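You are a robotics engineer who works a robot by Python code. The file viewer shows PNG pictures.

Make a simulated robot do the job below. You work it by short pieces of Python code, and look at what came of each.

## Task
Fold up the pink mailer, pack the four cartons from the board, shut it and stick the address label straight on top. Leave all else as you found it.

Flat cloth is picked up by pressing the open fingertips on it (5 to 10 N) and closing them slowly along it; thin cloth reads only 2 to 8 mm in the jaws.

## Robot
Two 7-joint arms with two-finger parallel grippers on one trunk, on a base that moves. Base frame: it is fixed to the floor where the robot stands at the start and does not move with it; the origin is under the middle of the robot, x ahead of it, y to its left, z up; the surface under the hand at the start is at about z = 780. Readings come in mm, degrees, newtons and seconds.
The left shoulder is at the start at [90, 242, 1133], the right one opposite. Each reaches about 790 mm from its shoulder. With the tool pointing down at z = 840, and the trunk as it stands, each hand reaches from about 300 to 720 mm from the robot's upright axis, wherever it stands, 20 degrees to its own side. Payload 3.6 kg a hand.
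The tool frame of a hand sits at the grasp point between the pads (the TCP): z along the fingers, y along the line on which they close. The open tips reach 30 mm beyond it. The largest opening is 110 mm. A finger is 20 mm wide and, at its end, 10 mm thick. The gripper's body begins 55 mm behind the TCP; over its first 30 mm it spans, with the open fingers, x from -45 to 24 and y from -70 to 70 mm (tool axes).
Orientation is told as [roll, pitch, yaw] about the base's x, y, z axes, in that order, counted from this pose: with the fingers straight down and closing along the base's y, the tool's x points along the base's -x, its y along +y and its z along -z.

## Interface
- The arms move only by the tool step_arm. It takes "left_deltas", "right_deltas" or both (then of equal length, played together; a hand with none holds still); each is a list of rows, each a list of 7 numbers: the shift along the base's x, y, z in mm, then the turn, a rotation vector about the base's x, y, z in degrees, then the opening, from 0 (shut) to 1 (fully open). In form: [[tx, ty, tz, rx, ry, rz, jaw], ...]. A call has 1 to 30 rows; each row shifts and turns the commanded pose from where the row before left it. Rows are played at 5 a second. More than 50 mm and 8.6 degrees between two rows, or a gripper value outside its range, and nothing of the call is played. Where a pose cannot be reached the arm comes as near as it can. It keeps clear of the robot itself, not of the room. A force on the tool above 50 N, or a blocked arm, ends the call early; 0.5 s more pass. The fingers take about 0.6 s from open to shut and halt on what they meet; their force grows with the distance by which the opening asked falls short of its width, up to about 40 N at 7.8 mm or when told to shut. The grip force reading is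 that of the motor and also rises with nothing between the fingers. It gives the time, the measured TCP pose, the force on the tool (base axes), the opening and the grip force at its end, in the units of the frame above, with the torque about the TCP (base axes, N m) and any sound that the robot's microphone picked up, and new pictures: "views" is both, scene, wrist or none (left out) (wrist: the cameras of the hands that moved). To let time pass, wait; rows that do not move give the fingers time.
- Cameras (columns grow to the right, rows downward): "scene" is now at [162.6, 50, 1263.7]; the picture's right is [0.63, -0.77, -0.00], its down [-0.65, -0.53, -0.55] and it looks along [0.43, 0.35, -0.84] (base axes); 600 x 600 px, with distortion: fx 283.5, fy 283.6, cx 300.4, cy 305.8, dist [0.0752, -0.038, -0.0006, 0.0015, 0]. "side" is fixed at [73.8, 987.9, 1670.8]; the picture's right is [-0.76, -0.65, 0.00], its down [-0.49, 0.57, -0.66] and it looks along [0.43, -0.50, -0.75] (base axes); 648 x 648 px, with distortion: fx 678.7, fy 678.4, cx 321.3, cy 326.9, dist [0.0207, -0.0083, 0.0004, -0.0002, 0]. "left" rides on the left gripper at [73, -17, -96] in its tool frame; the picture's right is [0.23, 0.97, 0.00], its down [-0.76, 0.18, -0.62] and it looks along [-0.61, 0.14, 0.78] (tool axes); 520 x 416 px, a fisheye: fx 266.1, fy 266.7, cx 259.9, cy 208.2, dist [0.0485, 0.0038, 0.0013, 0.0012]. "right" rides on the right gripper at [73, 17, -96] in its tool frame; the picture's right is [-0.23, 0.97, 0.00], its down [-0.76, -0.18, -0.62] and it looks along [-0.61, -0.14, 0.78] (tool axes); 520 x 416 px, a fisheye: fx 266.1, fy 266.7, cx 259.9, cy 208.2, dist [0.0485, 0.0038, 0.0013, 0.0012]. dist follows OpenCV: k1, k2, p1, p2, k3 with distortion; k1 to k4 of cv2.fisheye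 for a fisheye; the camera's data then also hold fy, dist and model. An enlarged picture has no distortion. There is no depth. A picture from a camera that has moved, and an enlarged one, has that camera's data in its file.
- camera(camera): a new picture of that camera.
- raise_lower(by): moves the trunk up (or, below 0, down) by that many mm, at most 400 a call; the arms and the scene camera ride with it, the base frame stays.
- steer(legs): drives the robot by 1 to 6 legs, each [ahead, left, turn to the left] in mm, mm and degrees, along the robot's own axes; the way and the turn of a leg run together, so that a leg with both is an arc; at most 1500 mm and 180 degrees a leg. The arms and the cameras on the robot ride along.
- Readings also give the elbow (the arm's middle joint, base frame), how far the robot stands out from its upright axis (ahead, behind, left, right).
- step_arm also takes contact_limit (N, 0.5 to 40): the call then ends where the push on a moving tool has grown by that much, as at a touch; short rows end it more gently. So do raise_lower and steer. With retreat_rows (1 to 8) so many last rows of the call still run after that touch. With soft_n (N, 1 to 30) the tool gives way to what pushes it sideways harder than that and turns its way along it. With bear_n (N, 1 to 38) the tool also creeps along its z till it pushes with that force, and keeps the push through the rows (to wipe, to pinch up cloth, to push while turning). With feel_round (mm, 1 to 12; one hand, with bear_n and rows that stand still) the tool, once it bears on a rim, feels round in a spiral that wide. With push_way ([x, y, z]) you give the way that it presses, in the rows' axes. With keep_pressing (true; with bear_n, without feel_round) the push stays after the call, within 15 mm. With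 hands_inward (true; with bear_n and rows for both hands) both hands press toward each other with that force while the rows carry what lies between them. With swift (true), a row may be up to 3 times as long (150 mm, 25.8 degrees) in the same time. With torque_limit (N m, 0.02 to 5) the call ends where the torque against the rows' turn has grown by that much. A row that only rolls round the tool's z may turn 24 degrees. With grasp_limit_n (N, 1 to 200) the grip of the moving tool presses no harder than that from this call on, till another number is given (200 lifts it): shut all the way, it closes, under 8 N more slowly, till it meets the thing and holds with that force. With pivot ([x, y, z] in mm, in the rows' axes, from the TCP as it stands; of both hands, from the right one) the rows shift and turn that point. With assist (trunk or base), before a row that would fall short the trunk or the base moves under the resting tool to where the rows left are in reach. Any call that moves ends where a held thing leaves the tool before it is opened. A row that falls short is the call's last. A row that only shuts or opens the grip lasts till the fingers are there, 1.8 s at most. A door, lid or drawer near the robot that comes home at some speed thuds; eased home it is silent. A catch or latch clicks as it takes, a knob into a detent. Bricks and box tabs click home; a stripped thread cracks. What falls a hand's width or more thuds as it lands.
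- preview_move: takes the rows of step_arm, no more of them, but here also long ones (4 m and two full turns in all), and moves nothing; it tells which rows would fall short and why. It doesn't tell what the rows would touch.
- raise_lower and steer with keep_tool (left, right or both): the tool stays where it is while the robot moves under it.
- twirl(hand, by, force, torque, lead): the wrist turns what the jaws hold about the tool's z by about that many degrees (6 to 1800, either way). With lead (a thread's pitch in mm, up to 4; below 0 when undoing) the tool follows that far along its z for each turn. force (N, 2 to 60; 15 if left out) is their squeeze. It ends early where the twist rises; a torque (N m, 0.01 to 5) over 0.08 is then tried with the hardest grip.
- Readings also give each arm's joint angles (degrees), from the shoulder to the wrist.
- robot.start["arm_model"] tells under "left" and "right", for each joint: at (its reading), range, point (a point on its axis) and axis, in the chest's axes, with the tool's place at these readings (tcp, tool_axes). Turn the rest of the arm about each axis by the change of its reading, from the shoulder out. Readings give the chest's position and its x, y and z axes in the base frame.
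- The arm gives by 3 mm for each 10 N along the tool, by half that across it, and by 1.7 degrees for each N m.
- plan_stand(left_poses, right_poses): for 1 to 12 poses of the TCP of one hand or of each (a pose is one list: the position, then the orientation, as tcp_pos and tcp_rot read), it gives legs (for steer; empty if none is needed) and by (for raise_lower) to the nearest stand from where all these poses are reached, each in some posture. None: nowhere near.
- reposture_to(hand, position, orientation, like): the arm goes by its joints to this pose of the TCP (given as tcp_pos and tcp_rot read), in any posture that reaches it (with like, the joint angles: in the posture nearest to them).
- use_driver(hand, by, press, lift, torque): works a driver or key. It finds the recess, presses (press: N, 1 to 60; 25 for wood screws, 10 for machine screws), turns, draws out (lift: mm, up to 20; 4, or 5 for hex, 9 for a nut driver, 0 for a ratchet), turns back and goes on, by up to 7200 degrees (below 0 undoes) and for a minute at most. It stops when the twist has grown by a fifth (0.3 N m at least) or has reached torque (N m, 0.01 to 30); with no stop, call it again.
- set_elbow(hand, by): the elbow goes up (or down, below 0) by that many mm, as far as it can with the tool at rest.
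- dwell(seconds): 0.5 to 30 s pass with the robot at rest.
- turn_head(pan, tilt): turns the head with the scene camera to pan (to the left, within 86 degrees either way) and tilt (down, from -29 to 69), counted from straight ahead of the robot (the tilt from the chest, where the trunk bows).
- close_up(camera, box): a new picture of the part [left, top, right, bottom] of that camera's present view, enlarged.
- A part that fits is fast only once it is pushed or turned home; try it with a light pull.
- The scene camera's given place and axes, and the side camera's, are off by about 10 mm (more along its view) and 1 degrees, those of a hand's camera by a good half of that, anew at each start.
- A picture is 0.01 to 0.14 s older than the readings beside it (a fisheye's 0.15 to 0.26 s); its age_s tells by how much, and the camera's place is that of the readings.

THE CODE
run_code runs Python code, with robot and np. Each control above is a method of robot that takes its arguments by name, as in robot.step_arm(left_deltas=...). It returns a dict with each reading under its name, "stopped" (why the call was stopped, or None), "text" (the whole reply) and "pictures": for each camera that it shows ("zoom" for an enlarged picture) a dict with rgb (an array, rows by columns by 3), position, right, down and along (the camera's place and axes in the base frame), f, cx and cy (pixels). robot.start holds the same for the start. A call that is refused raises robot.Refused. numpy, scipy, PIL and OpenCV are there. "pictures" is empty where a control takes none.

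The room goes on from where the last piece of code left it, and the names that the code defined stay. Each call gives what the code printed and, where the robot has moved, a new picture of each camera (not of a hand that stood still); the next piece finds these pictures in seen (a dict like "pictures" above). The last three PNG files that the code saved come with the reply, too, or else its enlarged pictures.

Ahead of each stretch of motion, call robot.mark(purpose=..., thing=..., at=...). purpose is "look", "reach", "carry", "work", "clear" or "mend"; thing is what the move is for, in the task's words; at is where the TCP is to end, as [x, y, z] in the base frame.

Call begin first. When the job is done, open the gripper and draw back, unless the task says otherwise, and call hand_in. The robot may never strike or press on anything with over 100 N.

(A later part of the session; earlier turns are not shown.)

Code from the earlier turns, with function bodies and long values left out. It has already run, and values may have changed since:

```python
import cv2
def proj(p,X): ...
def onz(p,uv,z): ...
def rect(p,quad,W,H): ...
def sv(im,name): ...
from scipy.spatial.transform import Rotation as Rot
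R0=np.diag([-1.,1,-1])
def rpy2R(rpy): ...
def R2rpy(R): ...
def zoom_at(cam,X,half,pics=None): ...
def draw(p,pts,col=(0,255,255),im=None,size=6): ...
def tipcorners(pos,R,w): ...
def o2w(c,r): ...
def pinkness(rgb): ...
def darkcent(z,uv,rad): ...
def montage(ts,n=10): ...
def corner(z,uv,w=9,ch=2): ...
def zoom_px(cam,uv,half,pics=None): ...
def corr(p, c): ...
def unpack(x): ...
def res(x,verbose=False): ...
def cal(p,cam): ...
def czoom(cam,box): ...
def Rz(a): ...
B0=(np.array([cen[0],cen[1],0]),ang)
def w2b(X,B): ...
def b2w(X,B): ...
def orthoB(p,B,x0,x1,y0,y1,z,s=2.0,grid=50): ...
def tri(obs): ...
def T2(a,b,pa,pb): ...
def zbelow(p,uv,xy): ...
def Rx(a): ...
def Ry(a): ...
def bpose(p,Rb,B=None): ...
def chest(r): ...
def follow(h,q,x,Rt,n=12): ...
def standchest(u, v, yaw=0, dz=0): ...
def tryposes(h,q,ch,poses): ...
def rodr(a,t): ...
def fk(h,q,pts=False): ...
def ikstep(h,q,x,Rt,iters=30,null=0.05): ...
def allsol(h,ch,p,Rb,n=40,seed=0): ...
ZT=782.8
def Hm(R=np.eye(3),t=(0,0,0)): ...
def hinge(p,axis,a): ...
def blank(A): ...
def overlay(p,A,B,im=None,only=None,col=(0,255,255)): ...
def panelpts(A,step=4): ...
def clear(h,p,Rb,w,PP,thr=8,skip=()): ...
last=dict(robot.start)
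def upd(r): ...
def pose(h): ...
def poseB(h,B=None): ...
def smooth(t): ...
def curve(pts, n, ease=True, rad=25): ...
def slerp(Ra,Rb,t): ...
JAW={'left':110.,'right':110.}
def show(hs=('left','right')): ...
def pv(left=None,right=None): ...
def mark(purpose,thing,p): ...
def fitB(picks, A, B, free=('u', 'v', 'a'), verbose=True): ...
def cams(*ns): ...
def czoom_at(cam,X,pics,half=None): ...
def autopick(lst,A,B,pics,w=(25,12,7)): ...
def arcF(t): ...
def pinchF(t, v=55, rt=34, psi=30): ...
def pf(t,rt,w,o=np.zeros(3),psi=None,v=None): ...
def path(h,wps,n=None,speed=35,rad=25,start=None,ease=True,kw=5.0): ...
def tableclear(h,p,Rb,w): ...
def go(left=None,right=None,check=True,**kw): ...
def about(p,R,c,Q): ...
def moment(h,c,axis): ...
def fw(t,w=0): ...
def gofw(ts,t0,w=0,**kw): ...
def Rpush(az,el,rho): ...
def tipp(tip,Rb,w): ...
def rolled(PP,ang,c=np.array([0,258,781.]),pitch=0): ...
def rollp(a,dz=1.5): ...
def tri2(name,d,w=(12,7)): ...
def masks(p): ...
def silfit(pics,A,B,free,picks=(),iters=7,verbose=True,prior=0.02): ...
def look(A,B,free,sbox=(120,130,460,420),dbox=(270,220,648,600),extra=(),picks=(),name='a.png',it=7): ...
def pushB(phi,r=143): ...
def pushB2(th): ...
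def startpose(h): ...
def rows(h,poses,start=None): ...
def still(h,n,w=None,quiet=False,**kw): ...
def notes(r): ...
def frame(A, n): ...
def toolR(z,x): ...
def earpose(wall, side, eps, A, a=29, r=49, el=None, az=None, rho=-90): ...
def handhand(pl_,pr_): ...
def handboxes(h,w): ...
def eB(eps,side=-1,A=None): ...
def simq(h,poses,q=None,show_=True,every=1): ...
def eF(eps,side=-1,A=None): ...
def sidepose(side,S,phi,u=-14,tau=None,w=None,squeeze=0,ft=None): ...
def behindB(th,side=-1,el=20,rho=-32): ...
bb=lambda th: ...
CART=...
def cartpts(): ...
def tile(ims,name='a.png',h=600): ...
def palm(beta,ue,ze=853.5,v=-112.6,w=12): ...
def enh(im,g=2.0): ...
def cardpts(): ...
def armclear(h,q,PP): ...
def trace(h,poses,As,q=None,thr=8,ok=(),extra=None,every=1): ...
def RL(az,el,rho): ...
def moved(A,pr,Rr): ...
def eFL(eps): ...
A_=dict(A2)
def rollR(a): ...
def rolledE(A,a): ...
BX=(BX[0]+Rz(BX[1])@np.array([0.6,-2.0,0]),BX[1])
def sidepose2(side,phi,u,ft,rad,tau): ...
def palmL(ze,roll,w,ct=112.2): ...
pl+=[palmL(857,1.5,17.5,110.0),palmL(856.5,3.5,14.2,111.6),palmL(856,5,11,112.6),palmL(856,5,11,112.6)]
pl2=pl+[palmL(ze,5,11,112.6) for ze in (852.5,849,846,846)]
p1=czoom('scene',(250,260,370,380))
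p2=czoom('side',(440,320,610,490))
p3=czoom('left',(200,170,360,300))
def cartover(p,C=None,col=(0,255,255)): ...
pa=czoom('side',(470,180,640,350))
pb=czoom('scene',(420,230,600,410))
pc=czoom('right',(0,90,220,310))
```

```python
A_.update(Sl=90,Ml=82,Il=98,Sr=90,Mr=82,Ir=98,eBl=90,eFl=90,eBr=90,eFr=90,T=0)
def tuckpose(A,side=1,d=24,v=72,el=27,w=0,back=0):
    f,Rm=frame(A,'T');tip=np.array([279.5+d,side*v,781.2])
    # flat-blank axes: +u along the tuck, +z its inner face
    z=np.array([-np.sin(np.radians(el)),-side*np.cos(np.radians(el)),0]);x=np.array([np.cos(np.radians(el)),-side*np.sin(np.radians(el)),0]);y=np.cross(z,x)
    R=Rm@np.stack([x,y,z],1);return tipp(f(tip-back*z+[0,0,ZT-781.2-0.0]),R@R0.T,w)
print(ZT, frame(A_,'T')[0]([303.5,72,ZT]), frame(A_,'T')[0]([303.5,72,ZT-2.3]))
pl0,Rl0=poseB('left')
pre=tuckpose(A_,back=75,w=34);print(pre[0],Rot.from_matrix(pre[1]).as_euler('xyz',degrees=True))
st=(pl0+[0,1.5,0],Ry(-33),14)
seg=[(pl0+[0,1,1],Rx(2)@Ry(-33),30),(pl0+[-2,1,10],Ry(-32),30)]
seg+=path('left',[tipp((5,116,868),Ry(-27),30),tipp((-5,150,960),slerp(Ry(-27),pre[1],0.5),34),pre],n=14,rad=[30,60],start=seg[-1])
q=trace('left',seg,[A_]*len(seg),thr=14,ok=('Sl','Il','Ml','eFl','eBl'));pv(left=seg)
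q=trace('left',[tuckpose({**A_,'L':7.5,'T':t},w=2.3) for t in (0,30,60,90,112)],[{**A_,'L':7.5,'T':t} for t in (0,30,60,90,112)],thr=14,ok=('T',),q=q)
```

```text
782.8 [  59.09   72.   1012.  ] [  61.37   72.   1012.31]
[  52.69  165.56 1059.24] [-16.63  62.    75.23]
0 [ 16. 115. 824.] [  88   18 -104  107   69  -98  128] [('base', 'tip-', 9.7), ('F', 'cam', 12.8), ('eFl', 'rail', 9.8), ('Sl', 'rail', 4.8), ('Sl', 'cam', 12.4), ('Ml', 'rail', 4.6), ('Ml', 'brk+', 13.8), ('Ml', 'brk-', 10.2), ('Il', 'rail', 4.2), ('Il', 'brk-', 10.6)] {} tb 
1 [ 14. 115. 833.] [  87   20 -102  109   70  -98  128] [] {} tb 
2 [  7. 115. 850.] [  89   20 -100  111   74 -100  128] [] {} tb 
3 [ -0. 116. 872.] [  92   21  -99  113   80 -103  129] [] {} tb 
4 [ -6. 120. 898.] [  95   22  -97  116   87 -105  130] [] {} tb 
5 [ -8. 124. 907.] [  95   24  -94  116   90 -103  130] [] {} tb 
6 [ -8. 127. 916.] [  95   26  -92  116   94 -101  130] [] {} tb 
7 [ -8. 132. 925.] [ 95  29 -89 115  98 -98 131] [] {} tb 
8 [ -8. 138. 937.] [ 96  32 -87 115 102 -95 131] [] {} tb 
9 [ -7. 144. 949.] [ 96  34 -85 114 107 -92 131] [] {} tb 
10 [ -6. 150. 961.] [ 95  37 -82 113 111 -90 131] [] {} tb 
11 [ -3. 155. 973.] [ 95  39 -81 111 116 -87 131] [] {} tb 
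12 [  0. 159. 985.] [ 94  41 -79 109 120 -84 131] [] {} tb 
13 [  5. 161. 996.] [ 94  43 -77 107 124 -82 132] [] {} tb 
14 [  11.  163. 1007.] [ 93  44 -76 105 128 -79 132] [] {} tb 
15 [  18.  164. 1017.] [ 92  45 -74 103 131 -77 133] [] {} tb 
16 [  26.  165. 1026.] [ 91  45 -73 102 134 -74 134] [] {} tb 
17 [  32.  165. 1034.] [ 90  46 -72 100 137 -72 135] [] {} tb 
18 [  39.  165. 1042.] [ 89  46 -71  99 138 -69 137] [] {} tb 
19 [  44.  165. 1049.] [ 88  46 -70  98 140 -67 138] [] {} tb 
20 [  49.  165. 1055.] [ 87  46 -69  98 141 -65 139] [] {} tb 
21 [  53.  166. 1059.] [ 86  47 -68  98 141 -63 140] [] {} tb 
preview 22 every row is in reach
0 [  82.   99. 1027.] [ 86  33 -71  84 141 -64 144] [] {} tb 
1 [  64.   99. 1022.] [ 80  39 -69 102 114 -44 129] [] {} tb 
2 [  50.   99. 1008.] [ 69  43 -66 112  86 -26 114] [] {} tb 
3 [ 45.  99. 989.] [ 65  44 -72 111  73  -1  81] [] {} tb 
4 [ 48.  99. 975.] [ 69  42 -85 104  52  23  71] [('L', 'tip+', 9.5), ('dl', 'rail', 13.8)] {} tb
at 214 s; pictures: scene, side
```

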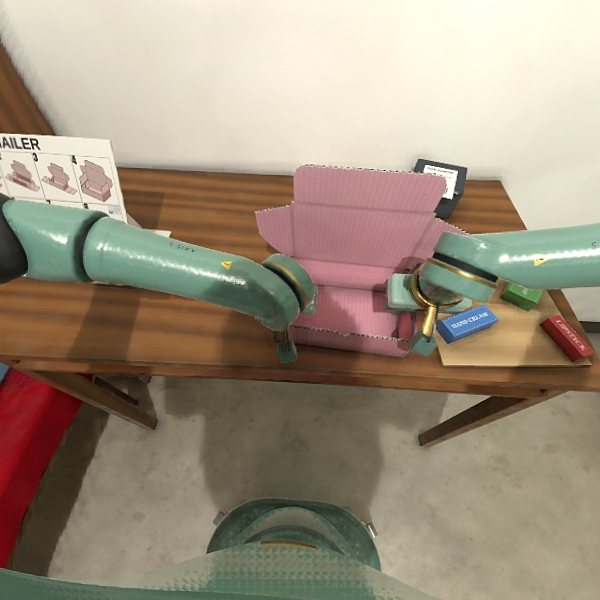

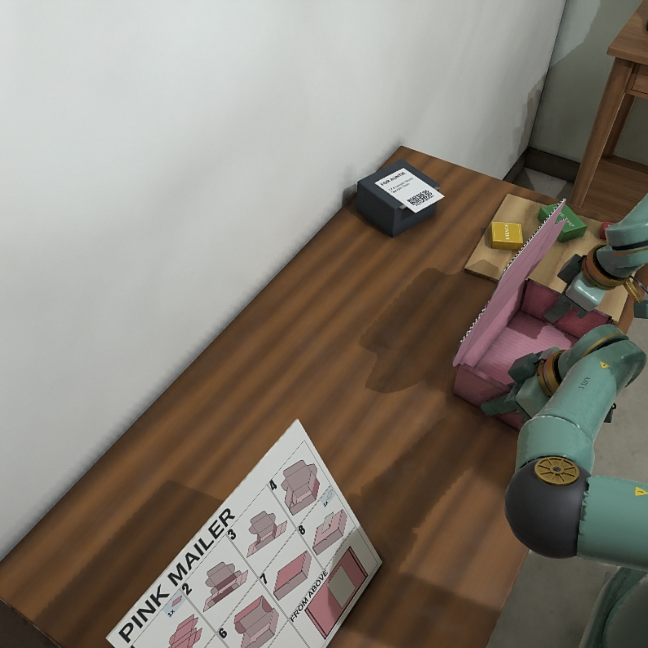

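```python
def tuckpose(A,side=1,d=29,v=74,el=19,w=0,back=0):
    f,Rm=frame(A,'T');tip=np.array([279.5+d,side*v,ZT-1.15])
    z=np.array([-np.sin(np.radians(el)),-side*np.cos(np.radians(el)),0]);x=np.array([np.cos(np.radians(el)),-side*np.sin(np.radians(el)),0]);y=np.cross(z,x)
    R=Rm@np.stack([x,y,z],1);return tipp(f(tip-back*z),R@R0.T,w)
def gos(left=None,right=None,sl=None,sr=None,quiet=False,**kw):
    d={}
    if left is not None: d['left_deltas']=rows('left',left,sl)
    if right is not None: d['right_deltas']=rows('right',right,sr)
    n=max(len(v) for v in d.values());assert n<=30,n
    for k,v in d.items():
        while len(v)<n: v.append([0,0,0,0,0,0,v[-1][6]])
    t=robot.preview_move(**d)['text']
    if 'every row is in reach' not in t: raise RuntimeError(t)
    r=upd(robot.step_arm(**d,**kw))
    for h,ps in(('left',left),('right',right)):
        if ps is not None: JAW[h]=ps[-1][2]
    print('t',r['time_s'],r['stopped'],notes(r));show([h for h,ps in(('left',left),('right',right)) if ps is not None]);return r
q=trace('left',[tuckpose({**A_,'L':7.5,'T':t},w=2.3) for t in (0,30,60,90,112)],[{**A_,'L':7.5,'T':t} for t in (0,30,60,90,112)],thr=14,ok=('T',),q=[86,47,-68,98,141,-63,140])
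pre=tuckpose(A_,back=72,w=34)
seg=[(pl0+[0,0,-1],Rx(2)@Ry(-33),11),(pl0+[0,0,3],Rx(1)@Ry(-33),30),(pl0+[-2,1,14],Ry(-32),30)]
seg+=path('left',[tipp((5,116,868),Ry(-27),30),tipp((-5,150,955),slerp(Ry(-27),pre[1],0.5),34),pre],n=14,rad=[30,60],start=seg[-1])
seg=[(p,R,w if i<3 else (30 if i<8 else 34)) for i,(p,R,w) in enumerate(seg)]
mark('clear','left side wall of the pink mailer',pre[0])
r=gos(left=seg,sl=pl2[-1]);show(['right'])
A_,B_,ps=look(A_,BX,['u','v','a','B','L','F'],sbox=(190,120,490,420),dbox=(380,160,648,460));print(w2b(B_[0],BX),B_[1]-BX[1])
```

```text
0 [  84.  102. 1028.] [ 80  33 -66  84 145 -62 136] [] {} tb 
1 [  64.  102. 1024.] [ 71  37 -59  98 125 -48 117] [] {} tb 
2 [  49.  102. 1010.] [ 59  38 -52 106 110 -38  90] [] {} tb 
3 [ 44. 102. 991.] [ 44  32 -40 106 112 -37  48] [] {} tb 
4 [ 46. 102. 976.] [ 35  22 -29 101 121 -47  15] [('dl', 'rail', 7.5)] {} tb 
t 219.6 None []
left pos [  54.2  173.4 1049.9] rpy [-23.2  69.5  68.1] F [-0.2 -0.3 -0.1] T [ 0.01  0.03 -0.02] w 33.9 g 0.0 q [ 82.  48. -68.  96. 151. -59. 127.]
right pos [   7.7 -112.3  830.5] rpy [ -0.  -20.2   0.4] F [ 1.  -0.1 -0.8] T [-0.05  0.01  0.01] w 8.8 g 29.1 q [ 105.   42. -120.  117. -143.   72. -114.]
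fit {'u': 0.2, 'v': 0.8, 'a': 0.1, 'B': 83.5, 'L': 14.8, 'F': 87.9} sd [0.1 0.1 0.1 0.3 0.4 0.2] med 0.68 B in B0 [ -73.7 -118.8    0. ] -0.3
[0.23 0.8  0.  ] 0.06275209336474319
at 220 s; pictures: scene, left, side, a.png
```

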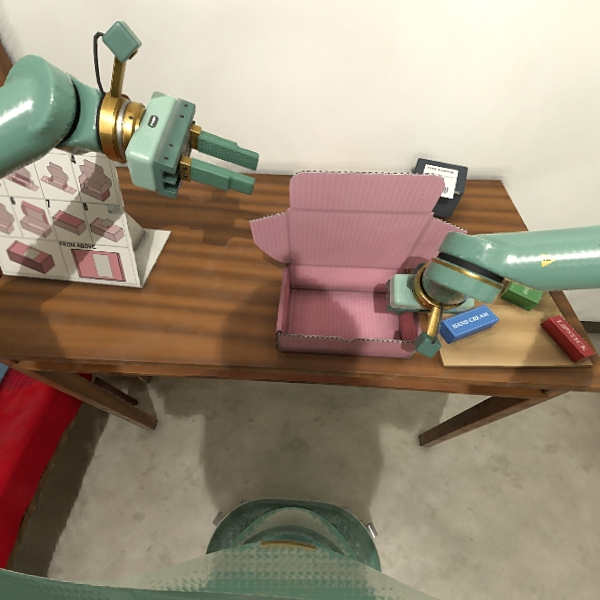

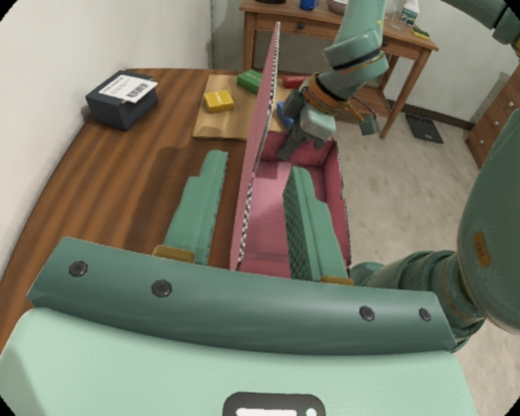

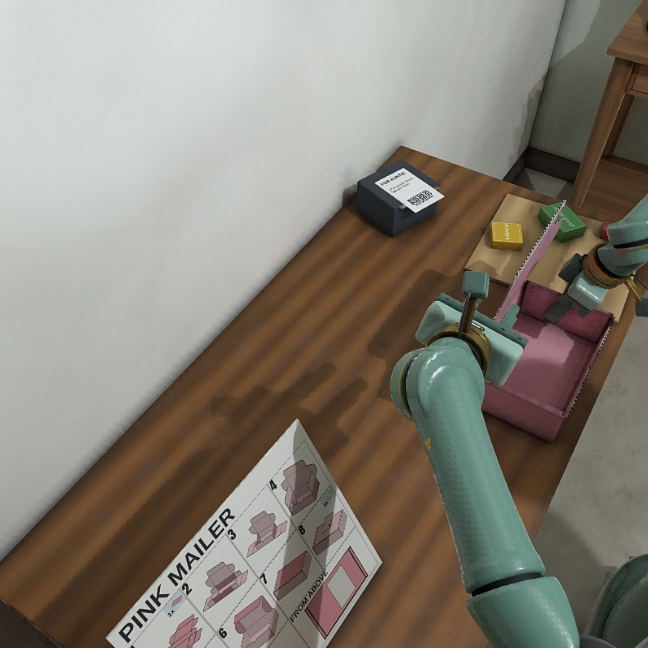

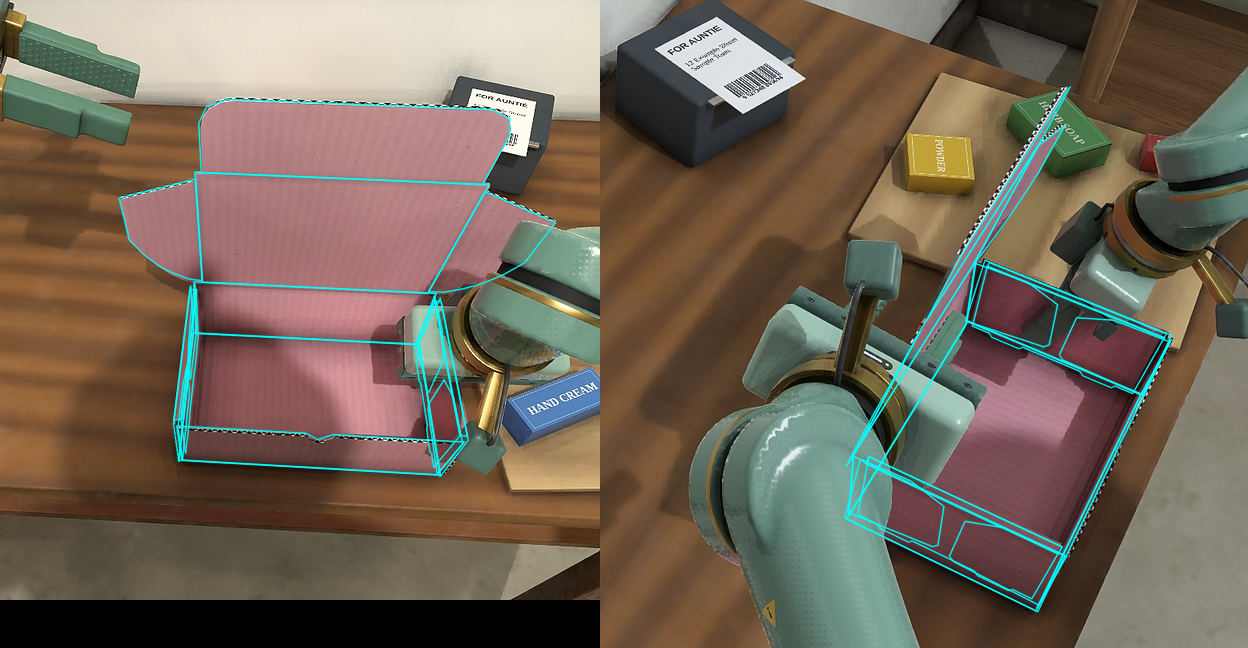

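```python
BX=B_
def cinfo(k):
    c=w2b(np.array(CART[k]),BX);e1=(c[1]-c[0]+c[2]-c[3])[:2]/2;e2=(c[3]-c[0]+c[2]-c[1])[:2]/2
    return c.mean(0),e1,e2
for k in CART:
    c,e1,e2=cinfo(k);print(k,c.round(1),np.linalg.norm(e1).round(1),np.degrees(np.arctan2(e1[1],e1[0])).round(1),np.linalg.norm(e2).round(1),np.degrees(np.arctan2(e2[1],e2[0])).round(1))
PITCH=16
def gpose(c,yaw,zb,w,up=0,pitch=PITCH):
    Rb=Rz(yaw)@Ry(-pitch);z=(Rb@R0)[:,2]
    return tipp(np.array([c[0],c[1],zb+7.5])+Rz(yaw)@np.array([2.5,0,0])-up*z,Rb,w)
def boxpts(c,L,W,H,yaw,zb):
    g=np.stack(np.meshgrid(np.linspace(-L/2,L/2,int(L/4)+1),np.linspace(-W/2,W/2,int(W/4)+1),np.linspace(0,H,int(H/4)+1)),-1).reshape(-1,3)
    g=g[(np.abs(g[:,0])>L/2-.1)|(np.abs(g[:,1])>W/2-.1)|(g[:,2]>H-.1)|(g[:,2]<.1)]
    return g@Rz(yaw).T+[c[0],c[1],zb]
def ang(e): return np.degrees(np.arctan2(e[1],e[0]))
def near(a,t): return (a-t+45)%90-45+t
JOB={}
for k,t,dims,tgt in (('cream',-64,(94,35.3,28),(2,66)),('soap',54,(51,80,25),(36,-44.5)),('pow',26,(55,55,19.5),(-24,-55)),('lip',19,(77.7,23.6,22.3),(-12,15))):
    c,e1,e2=cinfo(k);l1,l2=np.linalg.norm(e1),np.linalg.norm(e2);yaw=(near(ang(e1),t)*l1**2+near(ang(e2),t)*l2**2)/(l1**2+l2**2)
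    JOB[k]=dict(cw=b2w(c,BX),yaww=yaw+BX[1],dims=dims,tgt=tgt)
def src(k): j=JOB[k];return w2b(j['cw'],BX),j['yaww']-BX[1]
def scene_pts(done=(),skip=()):
    o={}
    for k,j in JOB.items():
        if k in skip: continue
        o[k]=boxpts(j['tgt'],*j['dims'],0,782.7) if k in done else boxpts(src(k)[0],*j['dims'],src(k)[1],786.5)
    return o
AH={**A_,'L':90-A_['B']}
l1=[tuckpose(A_,back=b,w=34) for b in (58,36,14,0)]+[tuckpose(A_,w=0)]*4+[tuckpose({**A_,'L':A_['L']+(AH['L']-A_['L'])*t},w=0) for t in (0.25,0.7,1)]
pr0,Rr0=poseB('right');c,yaw=src('cream');zr=(Rr0@R0)[:,2]
r1=[(pr0,Rr0,0)]*10+[(pr0,Rr0,26)]
r2=path('right',[(pr0+[-8,0,72],Rz(-4)@Rr0,26),gpose(c,yaw,786.5,54,up=62),gpose(c,yaw,786.5,54)],n=13,rad=[22,30],start=r1[-1])
r2=[(p,R,26 if i<4 else 54) for i,(p,R,w) in enumerate(r2)]
q=trace('right',r2,[AH]*len(r2),thr=8,extra=scene_pts())
q=trace('left',l1[:4],[A_]*4,thr=8)
print(len(r1+r2));pv(left=l1,right=r1+r2)
```

```text
cream [  -4.7 -223.1  814.5] 94.0 -64.4 35.3 -153.8
lip [ -20.7 -387.   808.8] 23.6 -70.5 77.7 -160.4
pow [ 163.1 -263.4  806. ] 55.1 -64.4 55.1 -153.9
soap [  87.4 -356.3  811.5] 79.7 -35.8 51.2 -126.3
0 [   5. -113.  849.] [ 107   43 -119  119 -141   75 -114] [] {} tb 
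1 [   3. -113.  873.] [ 111   44 -118  121 -139   78 -115] [] {} tb 
2 [  -1. -120.  897.] [ 114   45 -117  123 -137   81 -115] [] {} tb 
3 [  -3. -126.  899.] [ 114   45 -116  123 -137   84 -110] [] {} tb 
4 [  -4. -135.  898.] [ 113   46 -116  122 -137   87 -105] [] {} tb 
5 [  -6. -146.  895.] [ 113   46 -116  122 -138   89 -100] [] {} tb 
6 [  -8. -157.  893.] [ 112   47 -116  121 -138   92  -96] [] {} tb 
7 [  -9. -169.  890.] [ 112   48 -115  120 -137   94  -91] [] {} tb 
8 [ -11. -178.  888.] [ 111   48 -115  119 -137   96  -86] [] {} tb 
9 [ -12. -186.  885.] [ 111   49 -115  118 -136   97  -82] [] {} tb 
10 [ -12. -192.  881.] [ 110   49 -114  116 -136   99  -78] [] {} tb 
11 [ -12. -206.  864.] [ 108   50 -115  115 -137   97  -77] [] {} tb 
12 [  -9. -213.  841.] [ 105   50 -116  113 -138   94  -76] [] {} tb 
13 [  -7. -218.  823.] [ 102   50 -116  111 -139   91  -76] [] {} tb 11.0
0 [  52.  157. 1045.] [ 81  47 -67  97 147 -57 128] [] {} tb 
1 [  53.  136. 1038.] [ 80  44 -67  97 144 -55 130] [] {} tb 
2 [  54.  116. 1031.] [ 80  41 -67  96 140 -53 131] [] {} tb 
3 [  55.  102. 1027.] [ 79  39 -67  96 138 -52 132] [] {} tb 
25
preview 25 every row is in reach
at 220 s; pictures: scene, side
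```

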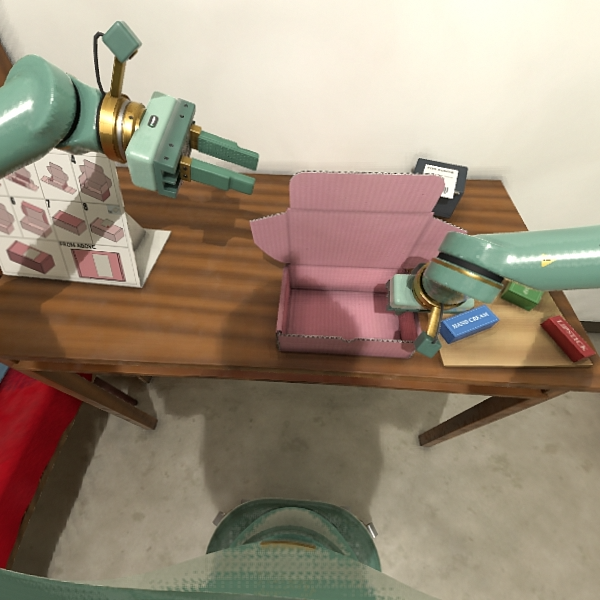

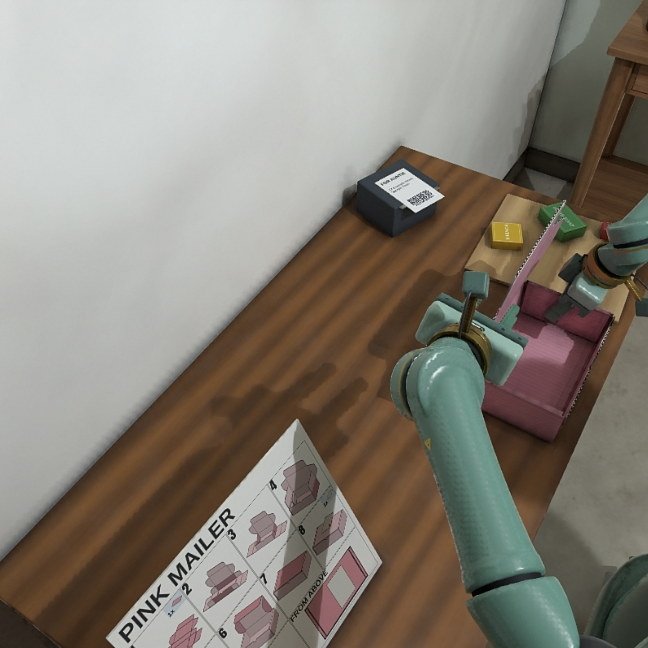

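```python
l1=[tuckpose(A_,back=b,w=34) for b in (58,36,14,0)]+[tuckpose(A_,w=0)]*2+[tuckpose({**A_,'L':A_['L']+(AH['L']-A_['L'])*t},w=0) for t in (0.25,0.7,1)]
mark('reach','lid of the pink mailer',l1[-1][0])
r=gos(left=l1,grasp_limit_n=200);show(['right'])
assert 1<last['left_width']<4.5 and np.linalg.norm(last['left_ft_force'])<8
mark('reach','hand cream carton',r2[-1][0])
pr0,Rr0=poseB('right')
r=gos(right=[(pr0,Rr0,26)]+r2);show(['left'])
A2,B2,ps=look(AH,BX,['u','v','a','B','L','F'],sbox=(240,130,540,430),dbox=(380,160,648,460));print(w2b(B2[0],BX),B2[1]-BX[1])
```

```text
t 222.4 None []
left pos [  80.6  101.5 1029.2] rpy [ 0.7 71.2 90.5] F [-1.1 -1.2 -1.3] T [ 0.07  0.05 -0.01] w 2.0 g 40.6 q [ 84.  35. -72.  85. 149. -58. 133.]
right pos [   7.6 -113.   831.2] rpy [ -0.1 -20.2   0.3] F [ 0.7  0.5 -0.3] T [-0.    0.05 -0.21] w 8.8 g 27.7 q [ 105.   42. -120.  117. -143.   73. -113.]
t 226.6 None []
right pos [  -8.  -216.1  821.9] rpy [  0.1 -16.5 -63.8] F [0.2 0.8 0.3] T [ 0.01 -0.   -0.02] w 53.7 g 0.1 q [ 102.   50. -116.  112. -140.   91.  -75.]
left pos [  80.6  101.7 1029.4] rpy [-0.1 71.1 89.7] F [ 0.3 -0.6  0.3] T [ 0.09 -0.04  0.01] w 2.0 g 40.3 q [ 84.  35. -72.  85. 149. -58. 132.]
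fit {'u': 6.0, 'v': -0.1, 'a': -0.1, 'B': 84.4, 'L': 7.0, 'F': 89.0} sd [0.1 0.2 0.1 0.3 0.3 0.2] med 0.81 B in B0 [ -67.7 -119.     0. ] -0.39
[ 5.96 -0.14  0.  ] -0.08652602629651263
at 227 s; pictures: scene, right, left, side, a.png
```

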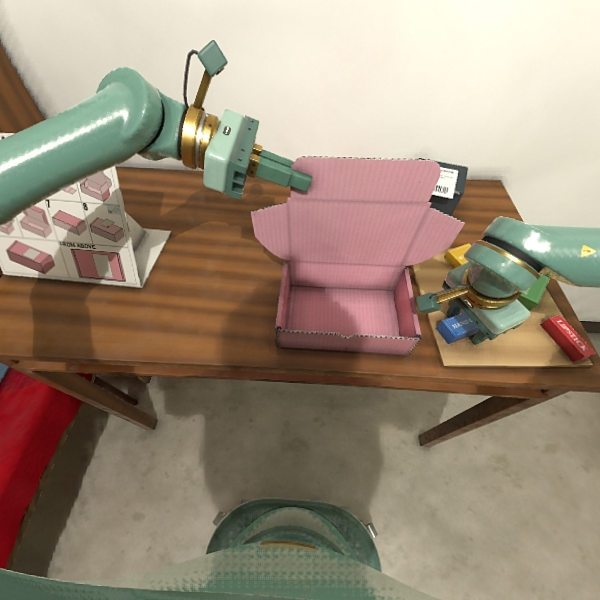

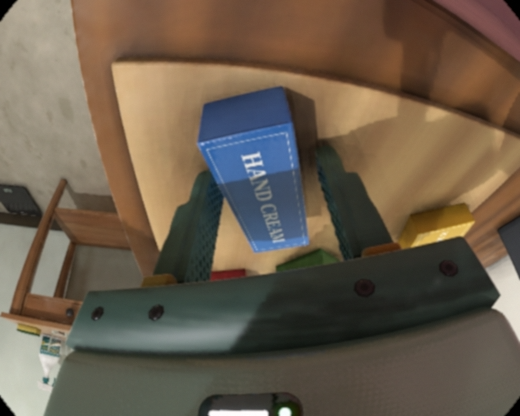

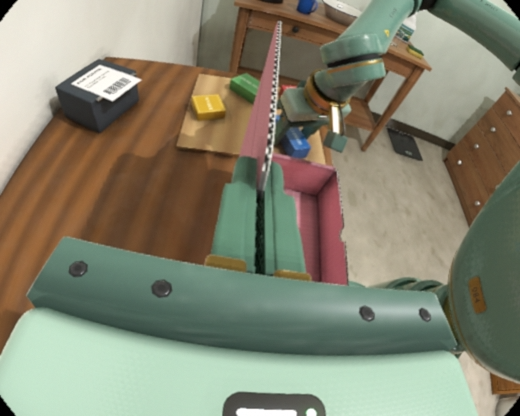

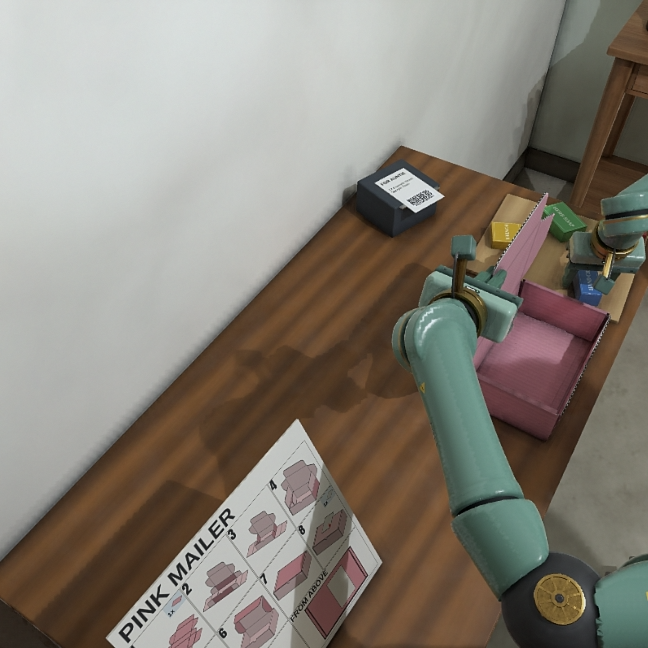

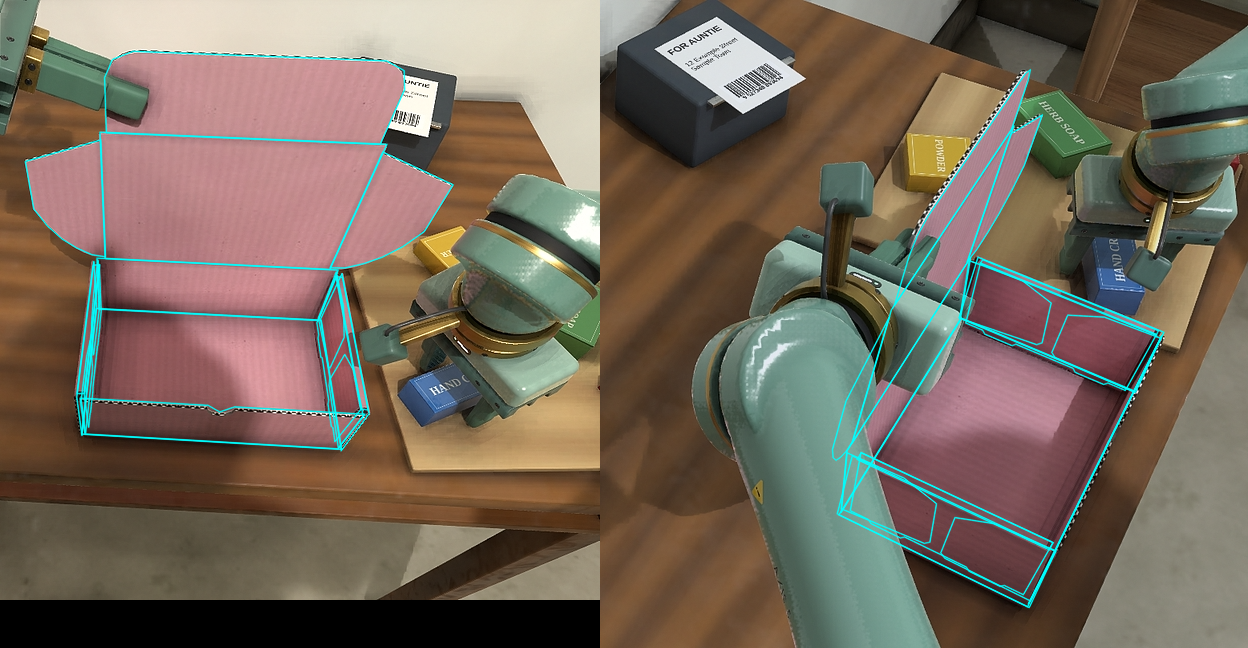

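```python
BX=B2;A_=A2;DONE=[]
def carrypath(k,n=None,ztop=868):
    j=JOB[k];c,yaw=src(k);p0,Rb0=poseB('right')
    g0=gpose(c,yaw,786.5,0);g1=gpose(j['tgt'],0,782.3,0)
    # keep the measured offset of the hand on the carton along its heading
    off=Rz(-yaw)@(p0-g0[0]);off[1]=0
    pe=g1[0]+off;lift=ztop-786.5
    rel=np.linalg.norm(c[:2]-[0,-116])
    w=[(p0+[-4,0,lift*0.9 if rel<150 else 45],slerp(Rb0,g1[1],0.12),0)]
    if c[0]>40: w.append((np.array([0,-185,p0[2]+lift]),slerp(Rb0,g1[1],0.8),0))
    elif rel>=150: w.append((np.array([-10,-200,p0[2]+lift]),slerp(Rb0,g1[1],0.7),0))
    w+=[(np.array([min(pe[0]-8,8),pe[1],p0[2]+lift+4]),g1[1],0),(pe+[0,0,22],g1[1],0),(pe,g1[1],0)]
    ps=path('right',w,n=n,speed=36,rad=[35]*(len(w)-3)+[34,10],kw=3.0)
    return ps,(p0,Rb0,off)
def heldclear(k,ps,st):
    j=JOB[k];c,yaw=src(k);P0=boxpts(c,*j['dims'],yaw,786.5);PP={**panelpts(A_),**scene_pts(DONE,skip=(k,))}
    from scipy.spatial import cKDTree
    T={n:cKDTree(v) for n,v in PP.items() if n!='base'};out=[]
    seq=[(st[0],st[1],0)]+ps
    for i,(a,b) in enumerate(zip(seq,seq[1:])):
        best=(99,'')
        for t in (0.33,0.66,1):
            p=a[0]*(1-t)+b[0]*t;R=slerp(a[1],b[1],t);X=(P0-st[0])@(R@st[1].T).T+p
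            for n,tr in T.items():
                d=tr.query(X[::2])[0].min()
                if d<best[0]:best=(round(float(d),1),n)
        if best[0]<16:out.append((i,)+best)
    return out
mark('reach','hand cream carton',poseB('right')[0])
r=still('right',1,w=0,grasp_limit_n=14)
ps,st=carrypath('cream');print(st[2].round(1),heldclear('cream',ps,st))
W=last['right_width'];q=trace('right',[(p,R,W) for p,R,w in ps],[A_]*len(ps),thr=9,extra=scene_pts(DONE,skip=('cream',)))
print(min(handhand((*poseB('left'),2),(p,R,W)) for p,R,w in ps[-6:]))
```

```text
t 228.3 None []
right pos [ -13.8 -216.3  822.2] rpy [ -0.1 -16.3 -63.8] F [-0.7 -0.5  1.3] T [0.   0.03 0.  ] w 35.8 g 11.1 q [ 102.   50. -116.  112. -140.   91.  -76.]
[-1.8  0.  -0.6] [(4, 14.3, 'Sr'), (5, 10.4, 'Sr'), (6, 11.4, 'Ir'), (7, 12.7, 'Ir')]
0 [ -15. -216.  838.] [ 105   51 -116  113 -139   93  -78] [] {} tb 
1 [ -16. -216.  859.] [ 108   52 -116  115 -138   94  -81] [] {} tb 
2 [ -17. -211.  882.] [ 111   52 -116  117 -136   97  -84] [] {} tb 
3 [ -17. -191.  896.] [ 112   50 -115  118 -135   98  -85] [] {} tb 
4 [ -17. -166.  898.] [ 112   47 -114  119 -135   96  -89] [] {} tb 
5 [ -17. -134.  899.] [ 112   42 -113  119 -134   95  -90] [] {} tb 
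6 [ -16. -101.  901.] [ 112   37 -113  118 -133   94  -92] [] {} tb 
7 [-16. -67. 902.] [ 112   32 -112  117 -132   93  -94] [] {} tb 
8 [-15. -33. 903.] [ 112   27 -111  115 -131   91  -97] [] {} tb 
9 [-15.   0. 905.] [ 111   22 -110  112 -130   90 -101] [] {} tb 
10 [-14.  32. 906.] [ 111   18 -109  109 -128   88 -105] [] {} tb 
11 [-13.  53. 902.] [ 111   15 -110  107 -127   85 -109] [] {} tb 
12 [-10.  66. 879.] [ 108   12 -111  103 -129   83 -108] [] {} tb 
13 [ -7.  66. 855.] [ 106   11 -113  101 -130   81 -107] [] {} tb 
14 [ -6.  66. 834.] [ 103   10 -114  100 -132   79 -106] [] {} tb 
15 [ -6.  66. 818.] [ 102   10 -115   98 -133   78 -105] [('base', 'tip+', 3.6), ('base', 'tip-', 3.6)] {} tb 6.2
(46.7, 'rail', 'wrist')
at 228 s; pictures: scene, right, side
```

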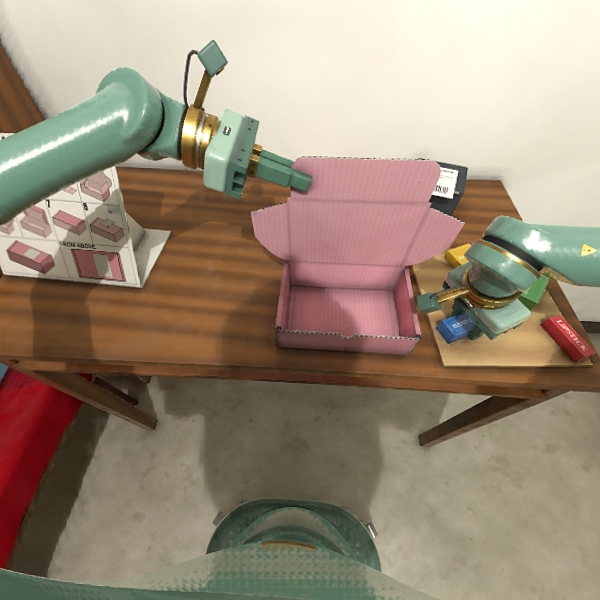

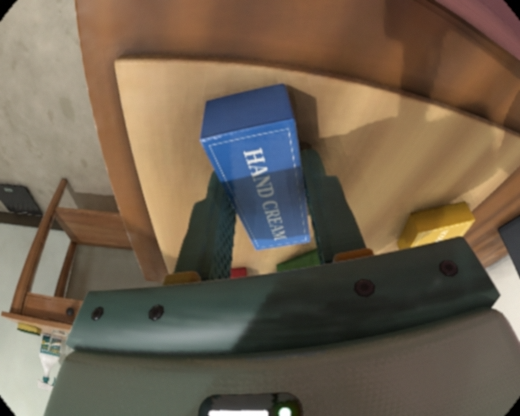

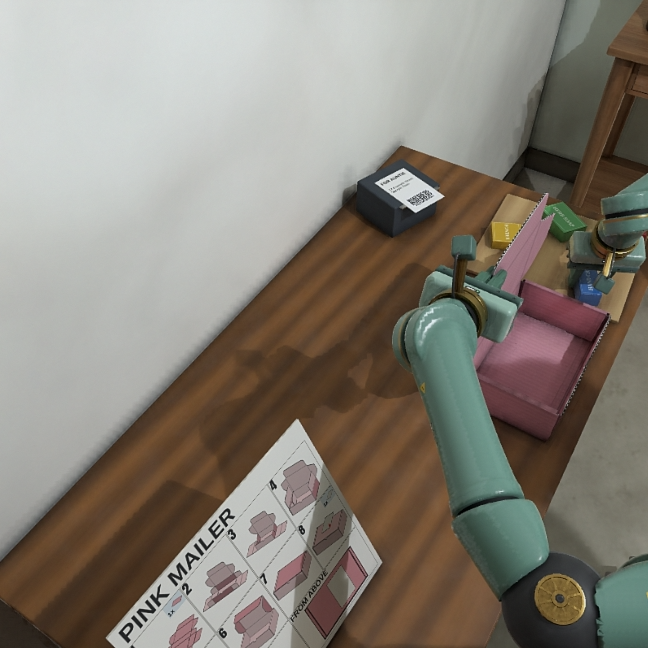

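```python
ps,st=carrypath('cream',ztop=875);print(heldclear('cream',ps,st))
mark('carry','hand cream carton',ps[-1][0])
r=gos(right=ps);show(['left'])
```

```text
[]
t 231.8 None []
right pos [ -6.4  62.2 817.9] rpy [  0.  -15.9  -0.2] F [ 0.3 -0.  -1.2] T [ 0.02 -0.   -0.05] w 35.8 g 11.1 q [ 100.   11. -114.   99. -135.   80. -106.]
left pos [  74.6  102.  1029.5] rpy [-0.1 71.1 89.8] F [-0.6  0.8 -0.2] T [ 0.11 -0.01  0.02] w 2.0 g 40.0 q [ 84.  35. -72.  85. 149. -58. 132.]
at 232 s; pictures: scene, right, side
```

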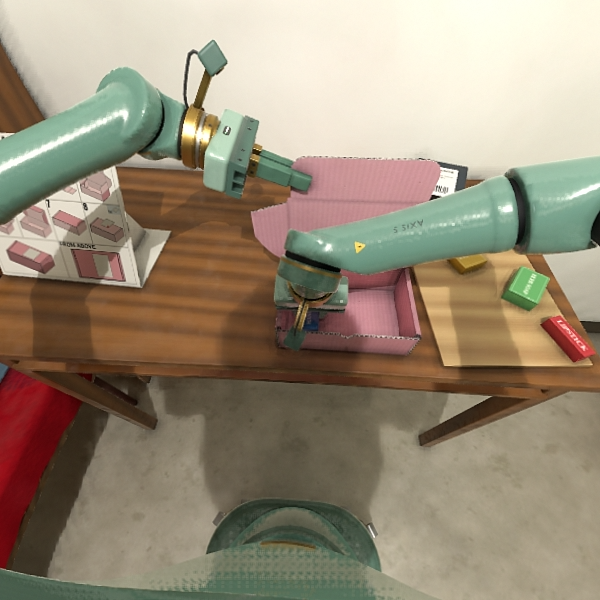

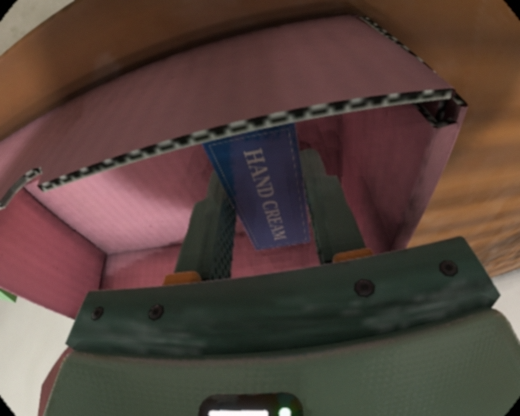

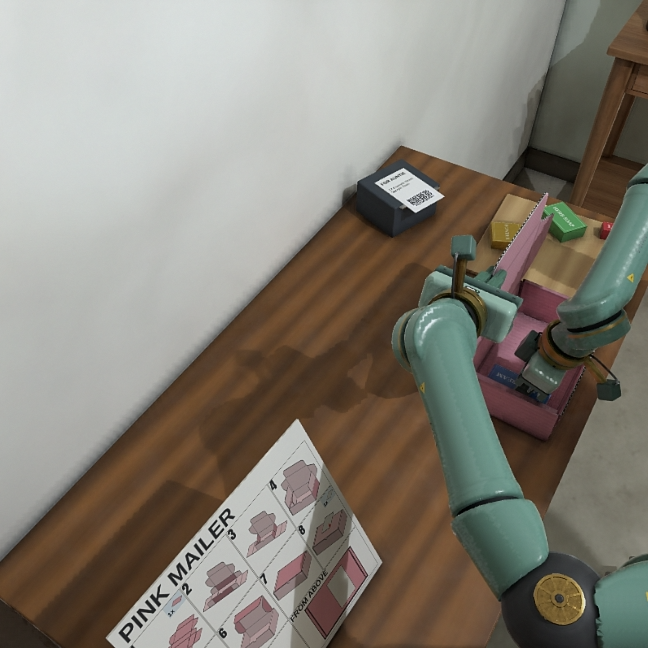

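```python
def nextpath(kprev,k,wrel,wopen,fix=(0,0,0)):
    p0,Rb0=poseB('right');p1=p0+np.array(fix);c,yaw=src(k);z=(Rb0@R0)[:,2]
    pre=[(p1,Rb0,0)] if np.any(fix) else []
    pre+=[(p1,Rb0,wrel)]
    g=gpose(c,yaw,786.5,wopen)
    w=[(np.array([min(p1[0]-10,4),p1[1],p1[2]+84]),Rb0,wrel)]
    w+=[(np.array([-12 if c[0]<40 else 0,-205,p1[2]+84]),slerp(Rb0,g[1],0.6),wopen),gpose(c,yaw,786.5,wopen,up=58),g]
    ps=path('right',w,speed=40,rad=[34,60,28],kw=3.0,start=pre[-1])
    ps=[(p,R,wrel if p[2]<890 and i<6 else wopen) for i,(p,R,w_) in enumerate(ps)]
    return pre+ps
DONE=['cream']
ps=nextpath('cream','soap',42,98,fix=(0,3.5,-1.2))
q=trace('right',ps,[A_]*len(ps),thr=9,extra=scene_pts(DONE));pv(right=ps)
```

```text
0 [ -6.  66. 817.] [ 100   10 -114   98 -134   79 -106] [('base', 'tip+', 2.4), ('base', 'tip-', 2.4), ('cream', 'tip+', -0.6), ('cream', 'fin+', -3.7), ('cream', 'tip-', -0.7), ('cream', 'fin-', -3.8)] {} tb 4.9
1 [ -6.  66. 817.] [ 101   10 -114   98 -134   79 -106] [('base', 'tip+', 2.4), ('base', 'tip-', 2.4), ('Ml', 'fin+', 7.2), ('Ml', 'brk+', 7.9), ('Il', 'fin+', 7.7), ('Il', 'brk+', 8.1), ('cream', 'tip+', 3.0), ('cream', 'fin+', 3.0), ('cream', 'tip-', 3.6), ('cream', 'fin-', 3.6)] {} tb 4.9
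2 [ -9.  66. 839.] [ 104   11 -113  101 -132   80 -106] [('Ml', 'fin+', 7.3), ('Il', 'fin+', 7.7), ('cream', 'tip+', 3.0), ('cream', 'tip-', 3.7)] {} tb 
3 [-13.  66. 868.] [ 107   11 -112  103 -129   82 -107] [] {} tb 
4 [-15.  50. 897.] [ 111   15 -111  107 -127   84 -108] [] {} tb 
5 [-13.  11. 901.] [ 113   23 -113  113 -126   80 -116] [] {} tb 
6 [-11. -32. 901.] [ 114   31 -115  116 -126   76 -124] [] {} tb 
7 [ -8. -78. 901.] [ 116   40 -118  119 -124   72 -134] [] {} tb 
8 [  -5. -125.  901.] [ 118   49 -120  120 -121   69 -148] [] {} tb 
9 [  -1. -172.  900.] [ 119   56 -122  118 -116   67 -165] [] {} tb 
10 [   8. -218.  898.] [ 137   53 -147  115 -102   49 -172] SHORT 3.7 2.1 [] {} tb 
11 [  23. -261.  893.] [ 135   57 -147  114 -111   49 -172] SHORT 15.9 9.0 [] {} tb 
12 [  39. -301.  888.] [ 132   60 -147  111 -118   46 -172] SHORT 27.7 15.8 [] {} tb 
13 [  54. -337.  883.] [ 130   62 -147  107 -123   43 -172] SHORT 37.5 21.8 [] {} tb 
14 [  68. -366.  872.] [ 126   62 -147  103 -128   37 -172] SHORT 43.6 26.5 [] {} tb 
15 [  75. -366.  845.] [ 121   60 -147   99 -126   32 -172] SHORT 38.9 25.1 [] {} tb 
16 [  79. -361.  823.] [ 118   58 -147   96 -125   29 -172] SHORT 35.2 23.6 [('soap', 'tip-', 9.0)] {} tb 11.0
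preview 17 right hand would fall short: row 11, 12, 13, 14, 15 (row 11: joint 7 at its end (1 is at the shoulder); short by 14.0 mm and 2.0 degrees; another posture of the arm reaches the last pose; with assist the robot looks for a place from which the rows are in reach)
at 232 s; pictures: scene, side
```

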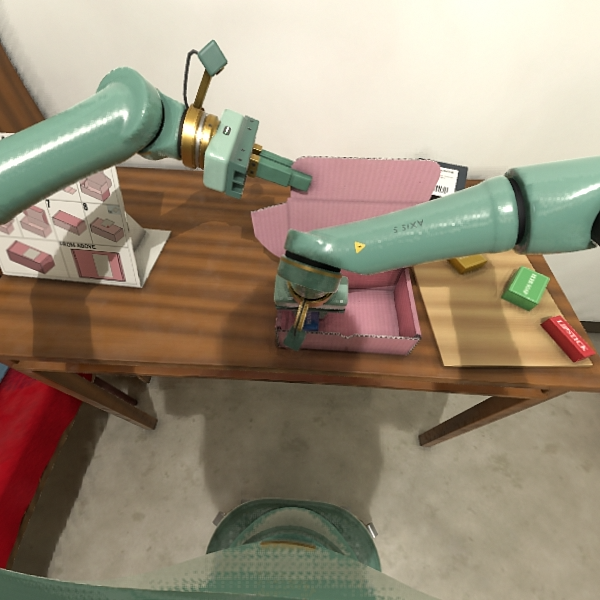

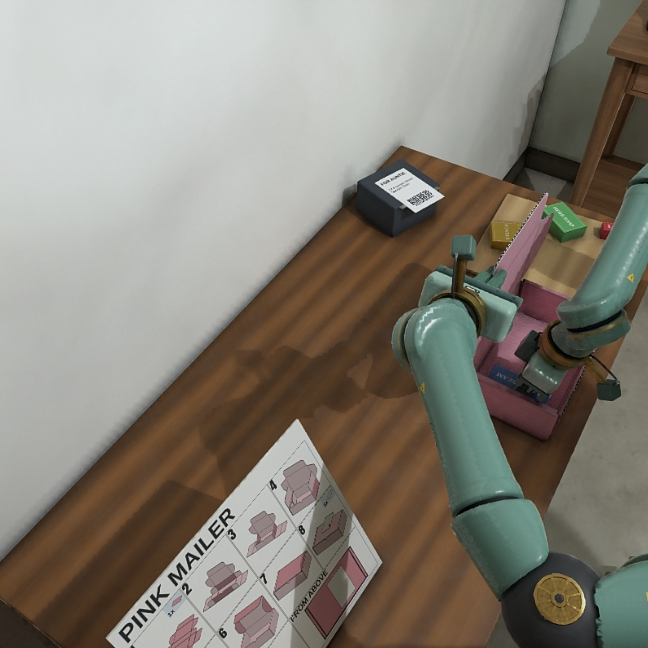

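```python
for k in JOB: JOB[k].update(yt=0,pitch=16,h=7.5)
JOB['soap'].update(yaww=JOB['soap']['yaww']-90,dims=(80,51.2,25),tgt=(-19,-53),yt=-90,pitch=6)
JOB['pow'].update(tgt=(39,-55));JOB['lip'].update(tgt=(-4,16),h=9)
def gp(k,where,w,up=0):
    j=JOB[k]
    if where=='src': c,yaw=src(k);zb=786.5
    else: c,yaw,zb=j['tgt'],j['yt'],781.8
    return gpose(c,yaw,zb+j['h']-7.5,w,up=up,pitch=j['pitch'])
def scene_pts(done=(),skip=()):
    o={}
    for k,j in JOB.items():
        if k in skip: continue
        o[k]=boxpts(j['tgt'],*j['dims'],j['yt'],782.7) if k in done else boxpts(src(k)[0],*j['dims'],src(k)[1],786.5)
    return o
def nextpath(k,wrel,wopen,fix=(0,0,0)):
    p0,Rb0=poseB('right');p1=p0+np.array(fix);c,yaw=src(k)
    pre=[(p1,Rb0,0)] if np.any(fix) else []
    pre+=[(p1,Rb0,wrel)];g=gp(k,'src',wopen)
    w=[(np.array([min(p1[0]-6,8),p1[1],p1[2]+86]),Rb0,wrel),(np.array([-12 if c[0]<40 else 2,-212,p1[2]+84]),slerp(Rb0,g[1],0.65),wopen),gp(k,'src',wopen,up=58),g]
    ps=path('right',w,speed=40,rad=[30,60,28],kw=3.0,start=pre[-1])
    return pre+[(p,R,wrel if p[2]<888 and i<6 else wopen) for i,(p,R,w_) in enumerate(ps)]
def carrypath(k,n=None,ztop=873):
    j=JOB[k];c,yaw=src(k);p0,Rb0=poseB('right');g0=gp(k,'src',0);g1=gp(k,'dst',0)
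    off=Rz(-yaw)@(p0-g0[0]);off[1]=0;pe=g1[0]+Rz(j['yt'])@off;lift=ztop-786.5
    w=[(p0+[-4,0,50],slerp(Rb0,g1[1],0.08),0),(np.array([-10 if c[0]<40 else 0,-205,p0[2]+lift]),slerp(Rb0,g1[1],0.72),0),
       (np.array([min(pe[0]-3,20),pe[1],p0[2]+lift+3]),g1[1],0),(pe+[0,0,34],g1[1],0),(pe,g1[1],0)]
    return path('right',w,n=n,speed=36,rad=[30,50,26,12],kw=3.0),(p0,Rb0,off)
ps=nextpath('soap',42,70,fix=(0,3.5,-1.2))
q=trace('right',ps[2:],[A_]*len(ps),thr=7,extra=scene_pts(DONE),every=2)
trace('right',[gp('soap','dst',57,up=80),gp('soap','dst',57)],[A_]*2,thr=9,extra=scene_pts(DONE),q=q)
for k,w,dn in (('pow',72,['cream','soap']),('lip',42,['cream','soap','pow'])):
    qq=trace('right',[gp(k,'src',w,up=60),gp(k,'src',w)],[A_]*2,thr=9,extra=scene_pts(dn,skip=(k,)),q=q)
    trace('right',[gp(k,'dst',JOB[k]['dims'][1]+6,up=80),gp(k,'dst',JOB[k]['dims'][1]+6)],[A_]*2,thr=9,extra=scene_pts(dn,skip=(k,)),q=qq)
pv(right=ps)
```

```text
0 [ -8.  66. 839.] [ 103   11 -113  100 -133   81 -107] [('cream', 'tip+', 3.0), ('cream', 'tip-', 3.7)] {} tb 
2 [-12.  54. 898.] [ 111   14 -110  106 -127   85 -109] [] {} tb 
4 [ -8. -26. 902.] [ 113   28 -112  113 -126   84 -109] [] {} tb 
6 [  -3. -116.  901.] [ 114   42 -115  116 -124   84 -113] [] {} tb 
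8 [   8. -208.  899.] [ 115   55 -117  112 -122   84 -122] [] {} tb 
10 [  42. -287.  890.] [ 113   59 -116   98 -117   83 -134] [] {} tb 
12 [  75. -348.  873.] [ 108   57 -114   81 -112   82 -144] [] {} tb 
14 [  81. -356.  824.] [ 100   54 -112   74 -111   76 -144] [] {} tb 
0 [-19. -44. 899.] [ 104   29 -101  105 -124  103  -46] [] {} tb 
1 [-19. -52. 819.] [  95   28 -105  102 -129   95  -43] [('base', 'tip+', 5.6), ('base', 'tip-', 5.6), ('F', 'fin-', 8.8)] {'T': 23} tb 8.1
0 [ 138. -273.  881.] [ 128   41 -147   86  -89   39 -172] SHORT 18.7 11.9 [] {} tb 
1 [ 152. -266.  823.] [ 118   37 -147   78  -87   34 -172] SHORT 17.6 11.9 [] {} tb 11.0
0 [ 11. -55. 895.] [ 121   28 -125  113 -119   69 -112] [] {} tb 
1 [ 33. -55. 818.] [ 109   26 -126  103 -126   64 -111] [('base', 'tip+', 3.9), ('base', 'tip-', 3.9), ('Mr', 'fin-', 8.5), ('Ir', 'fin-', 9.0)] {'T': 23} tb 6.3
0 [ -47. -394.  882.] [ 139   84 -147  116 -128   66 -172] SHORT 28.9 11.4 [] {} tb 
1 [ -32. -389.  824.] [ 128   79 -147  108 -121   51 -172] SHORT 13.8 7.0 [] {} tb 
0 [-32.  16. 897.] [ 110   22 -110  115 -132   87 -108] [] {} tb 
1 [-10.  16. 820.] [ 101   19 -115  106 -137   79 -107] [('base', 'tip+', 5.2), ('base', 'tip-', 5.2), ('cream', 'tip+', 7.6), ('cream', 'fin+', 2.6), ('soap', 'tip-', 4.2), ('soap', 'fin-', 1.5)] {} tb 7.8
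preview 17 every row is in reach
at 232 s; pictures: scene, side
```

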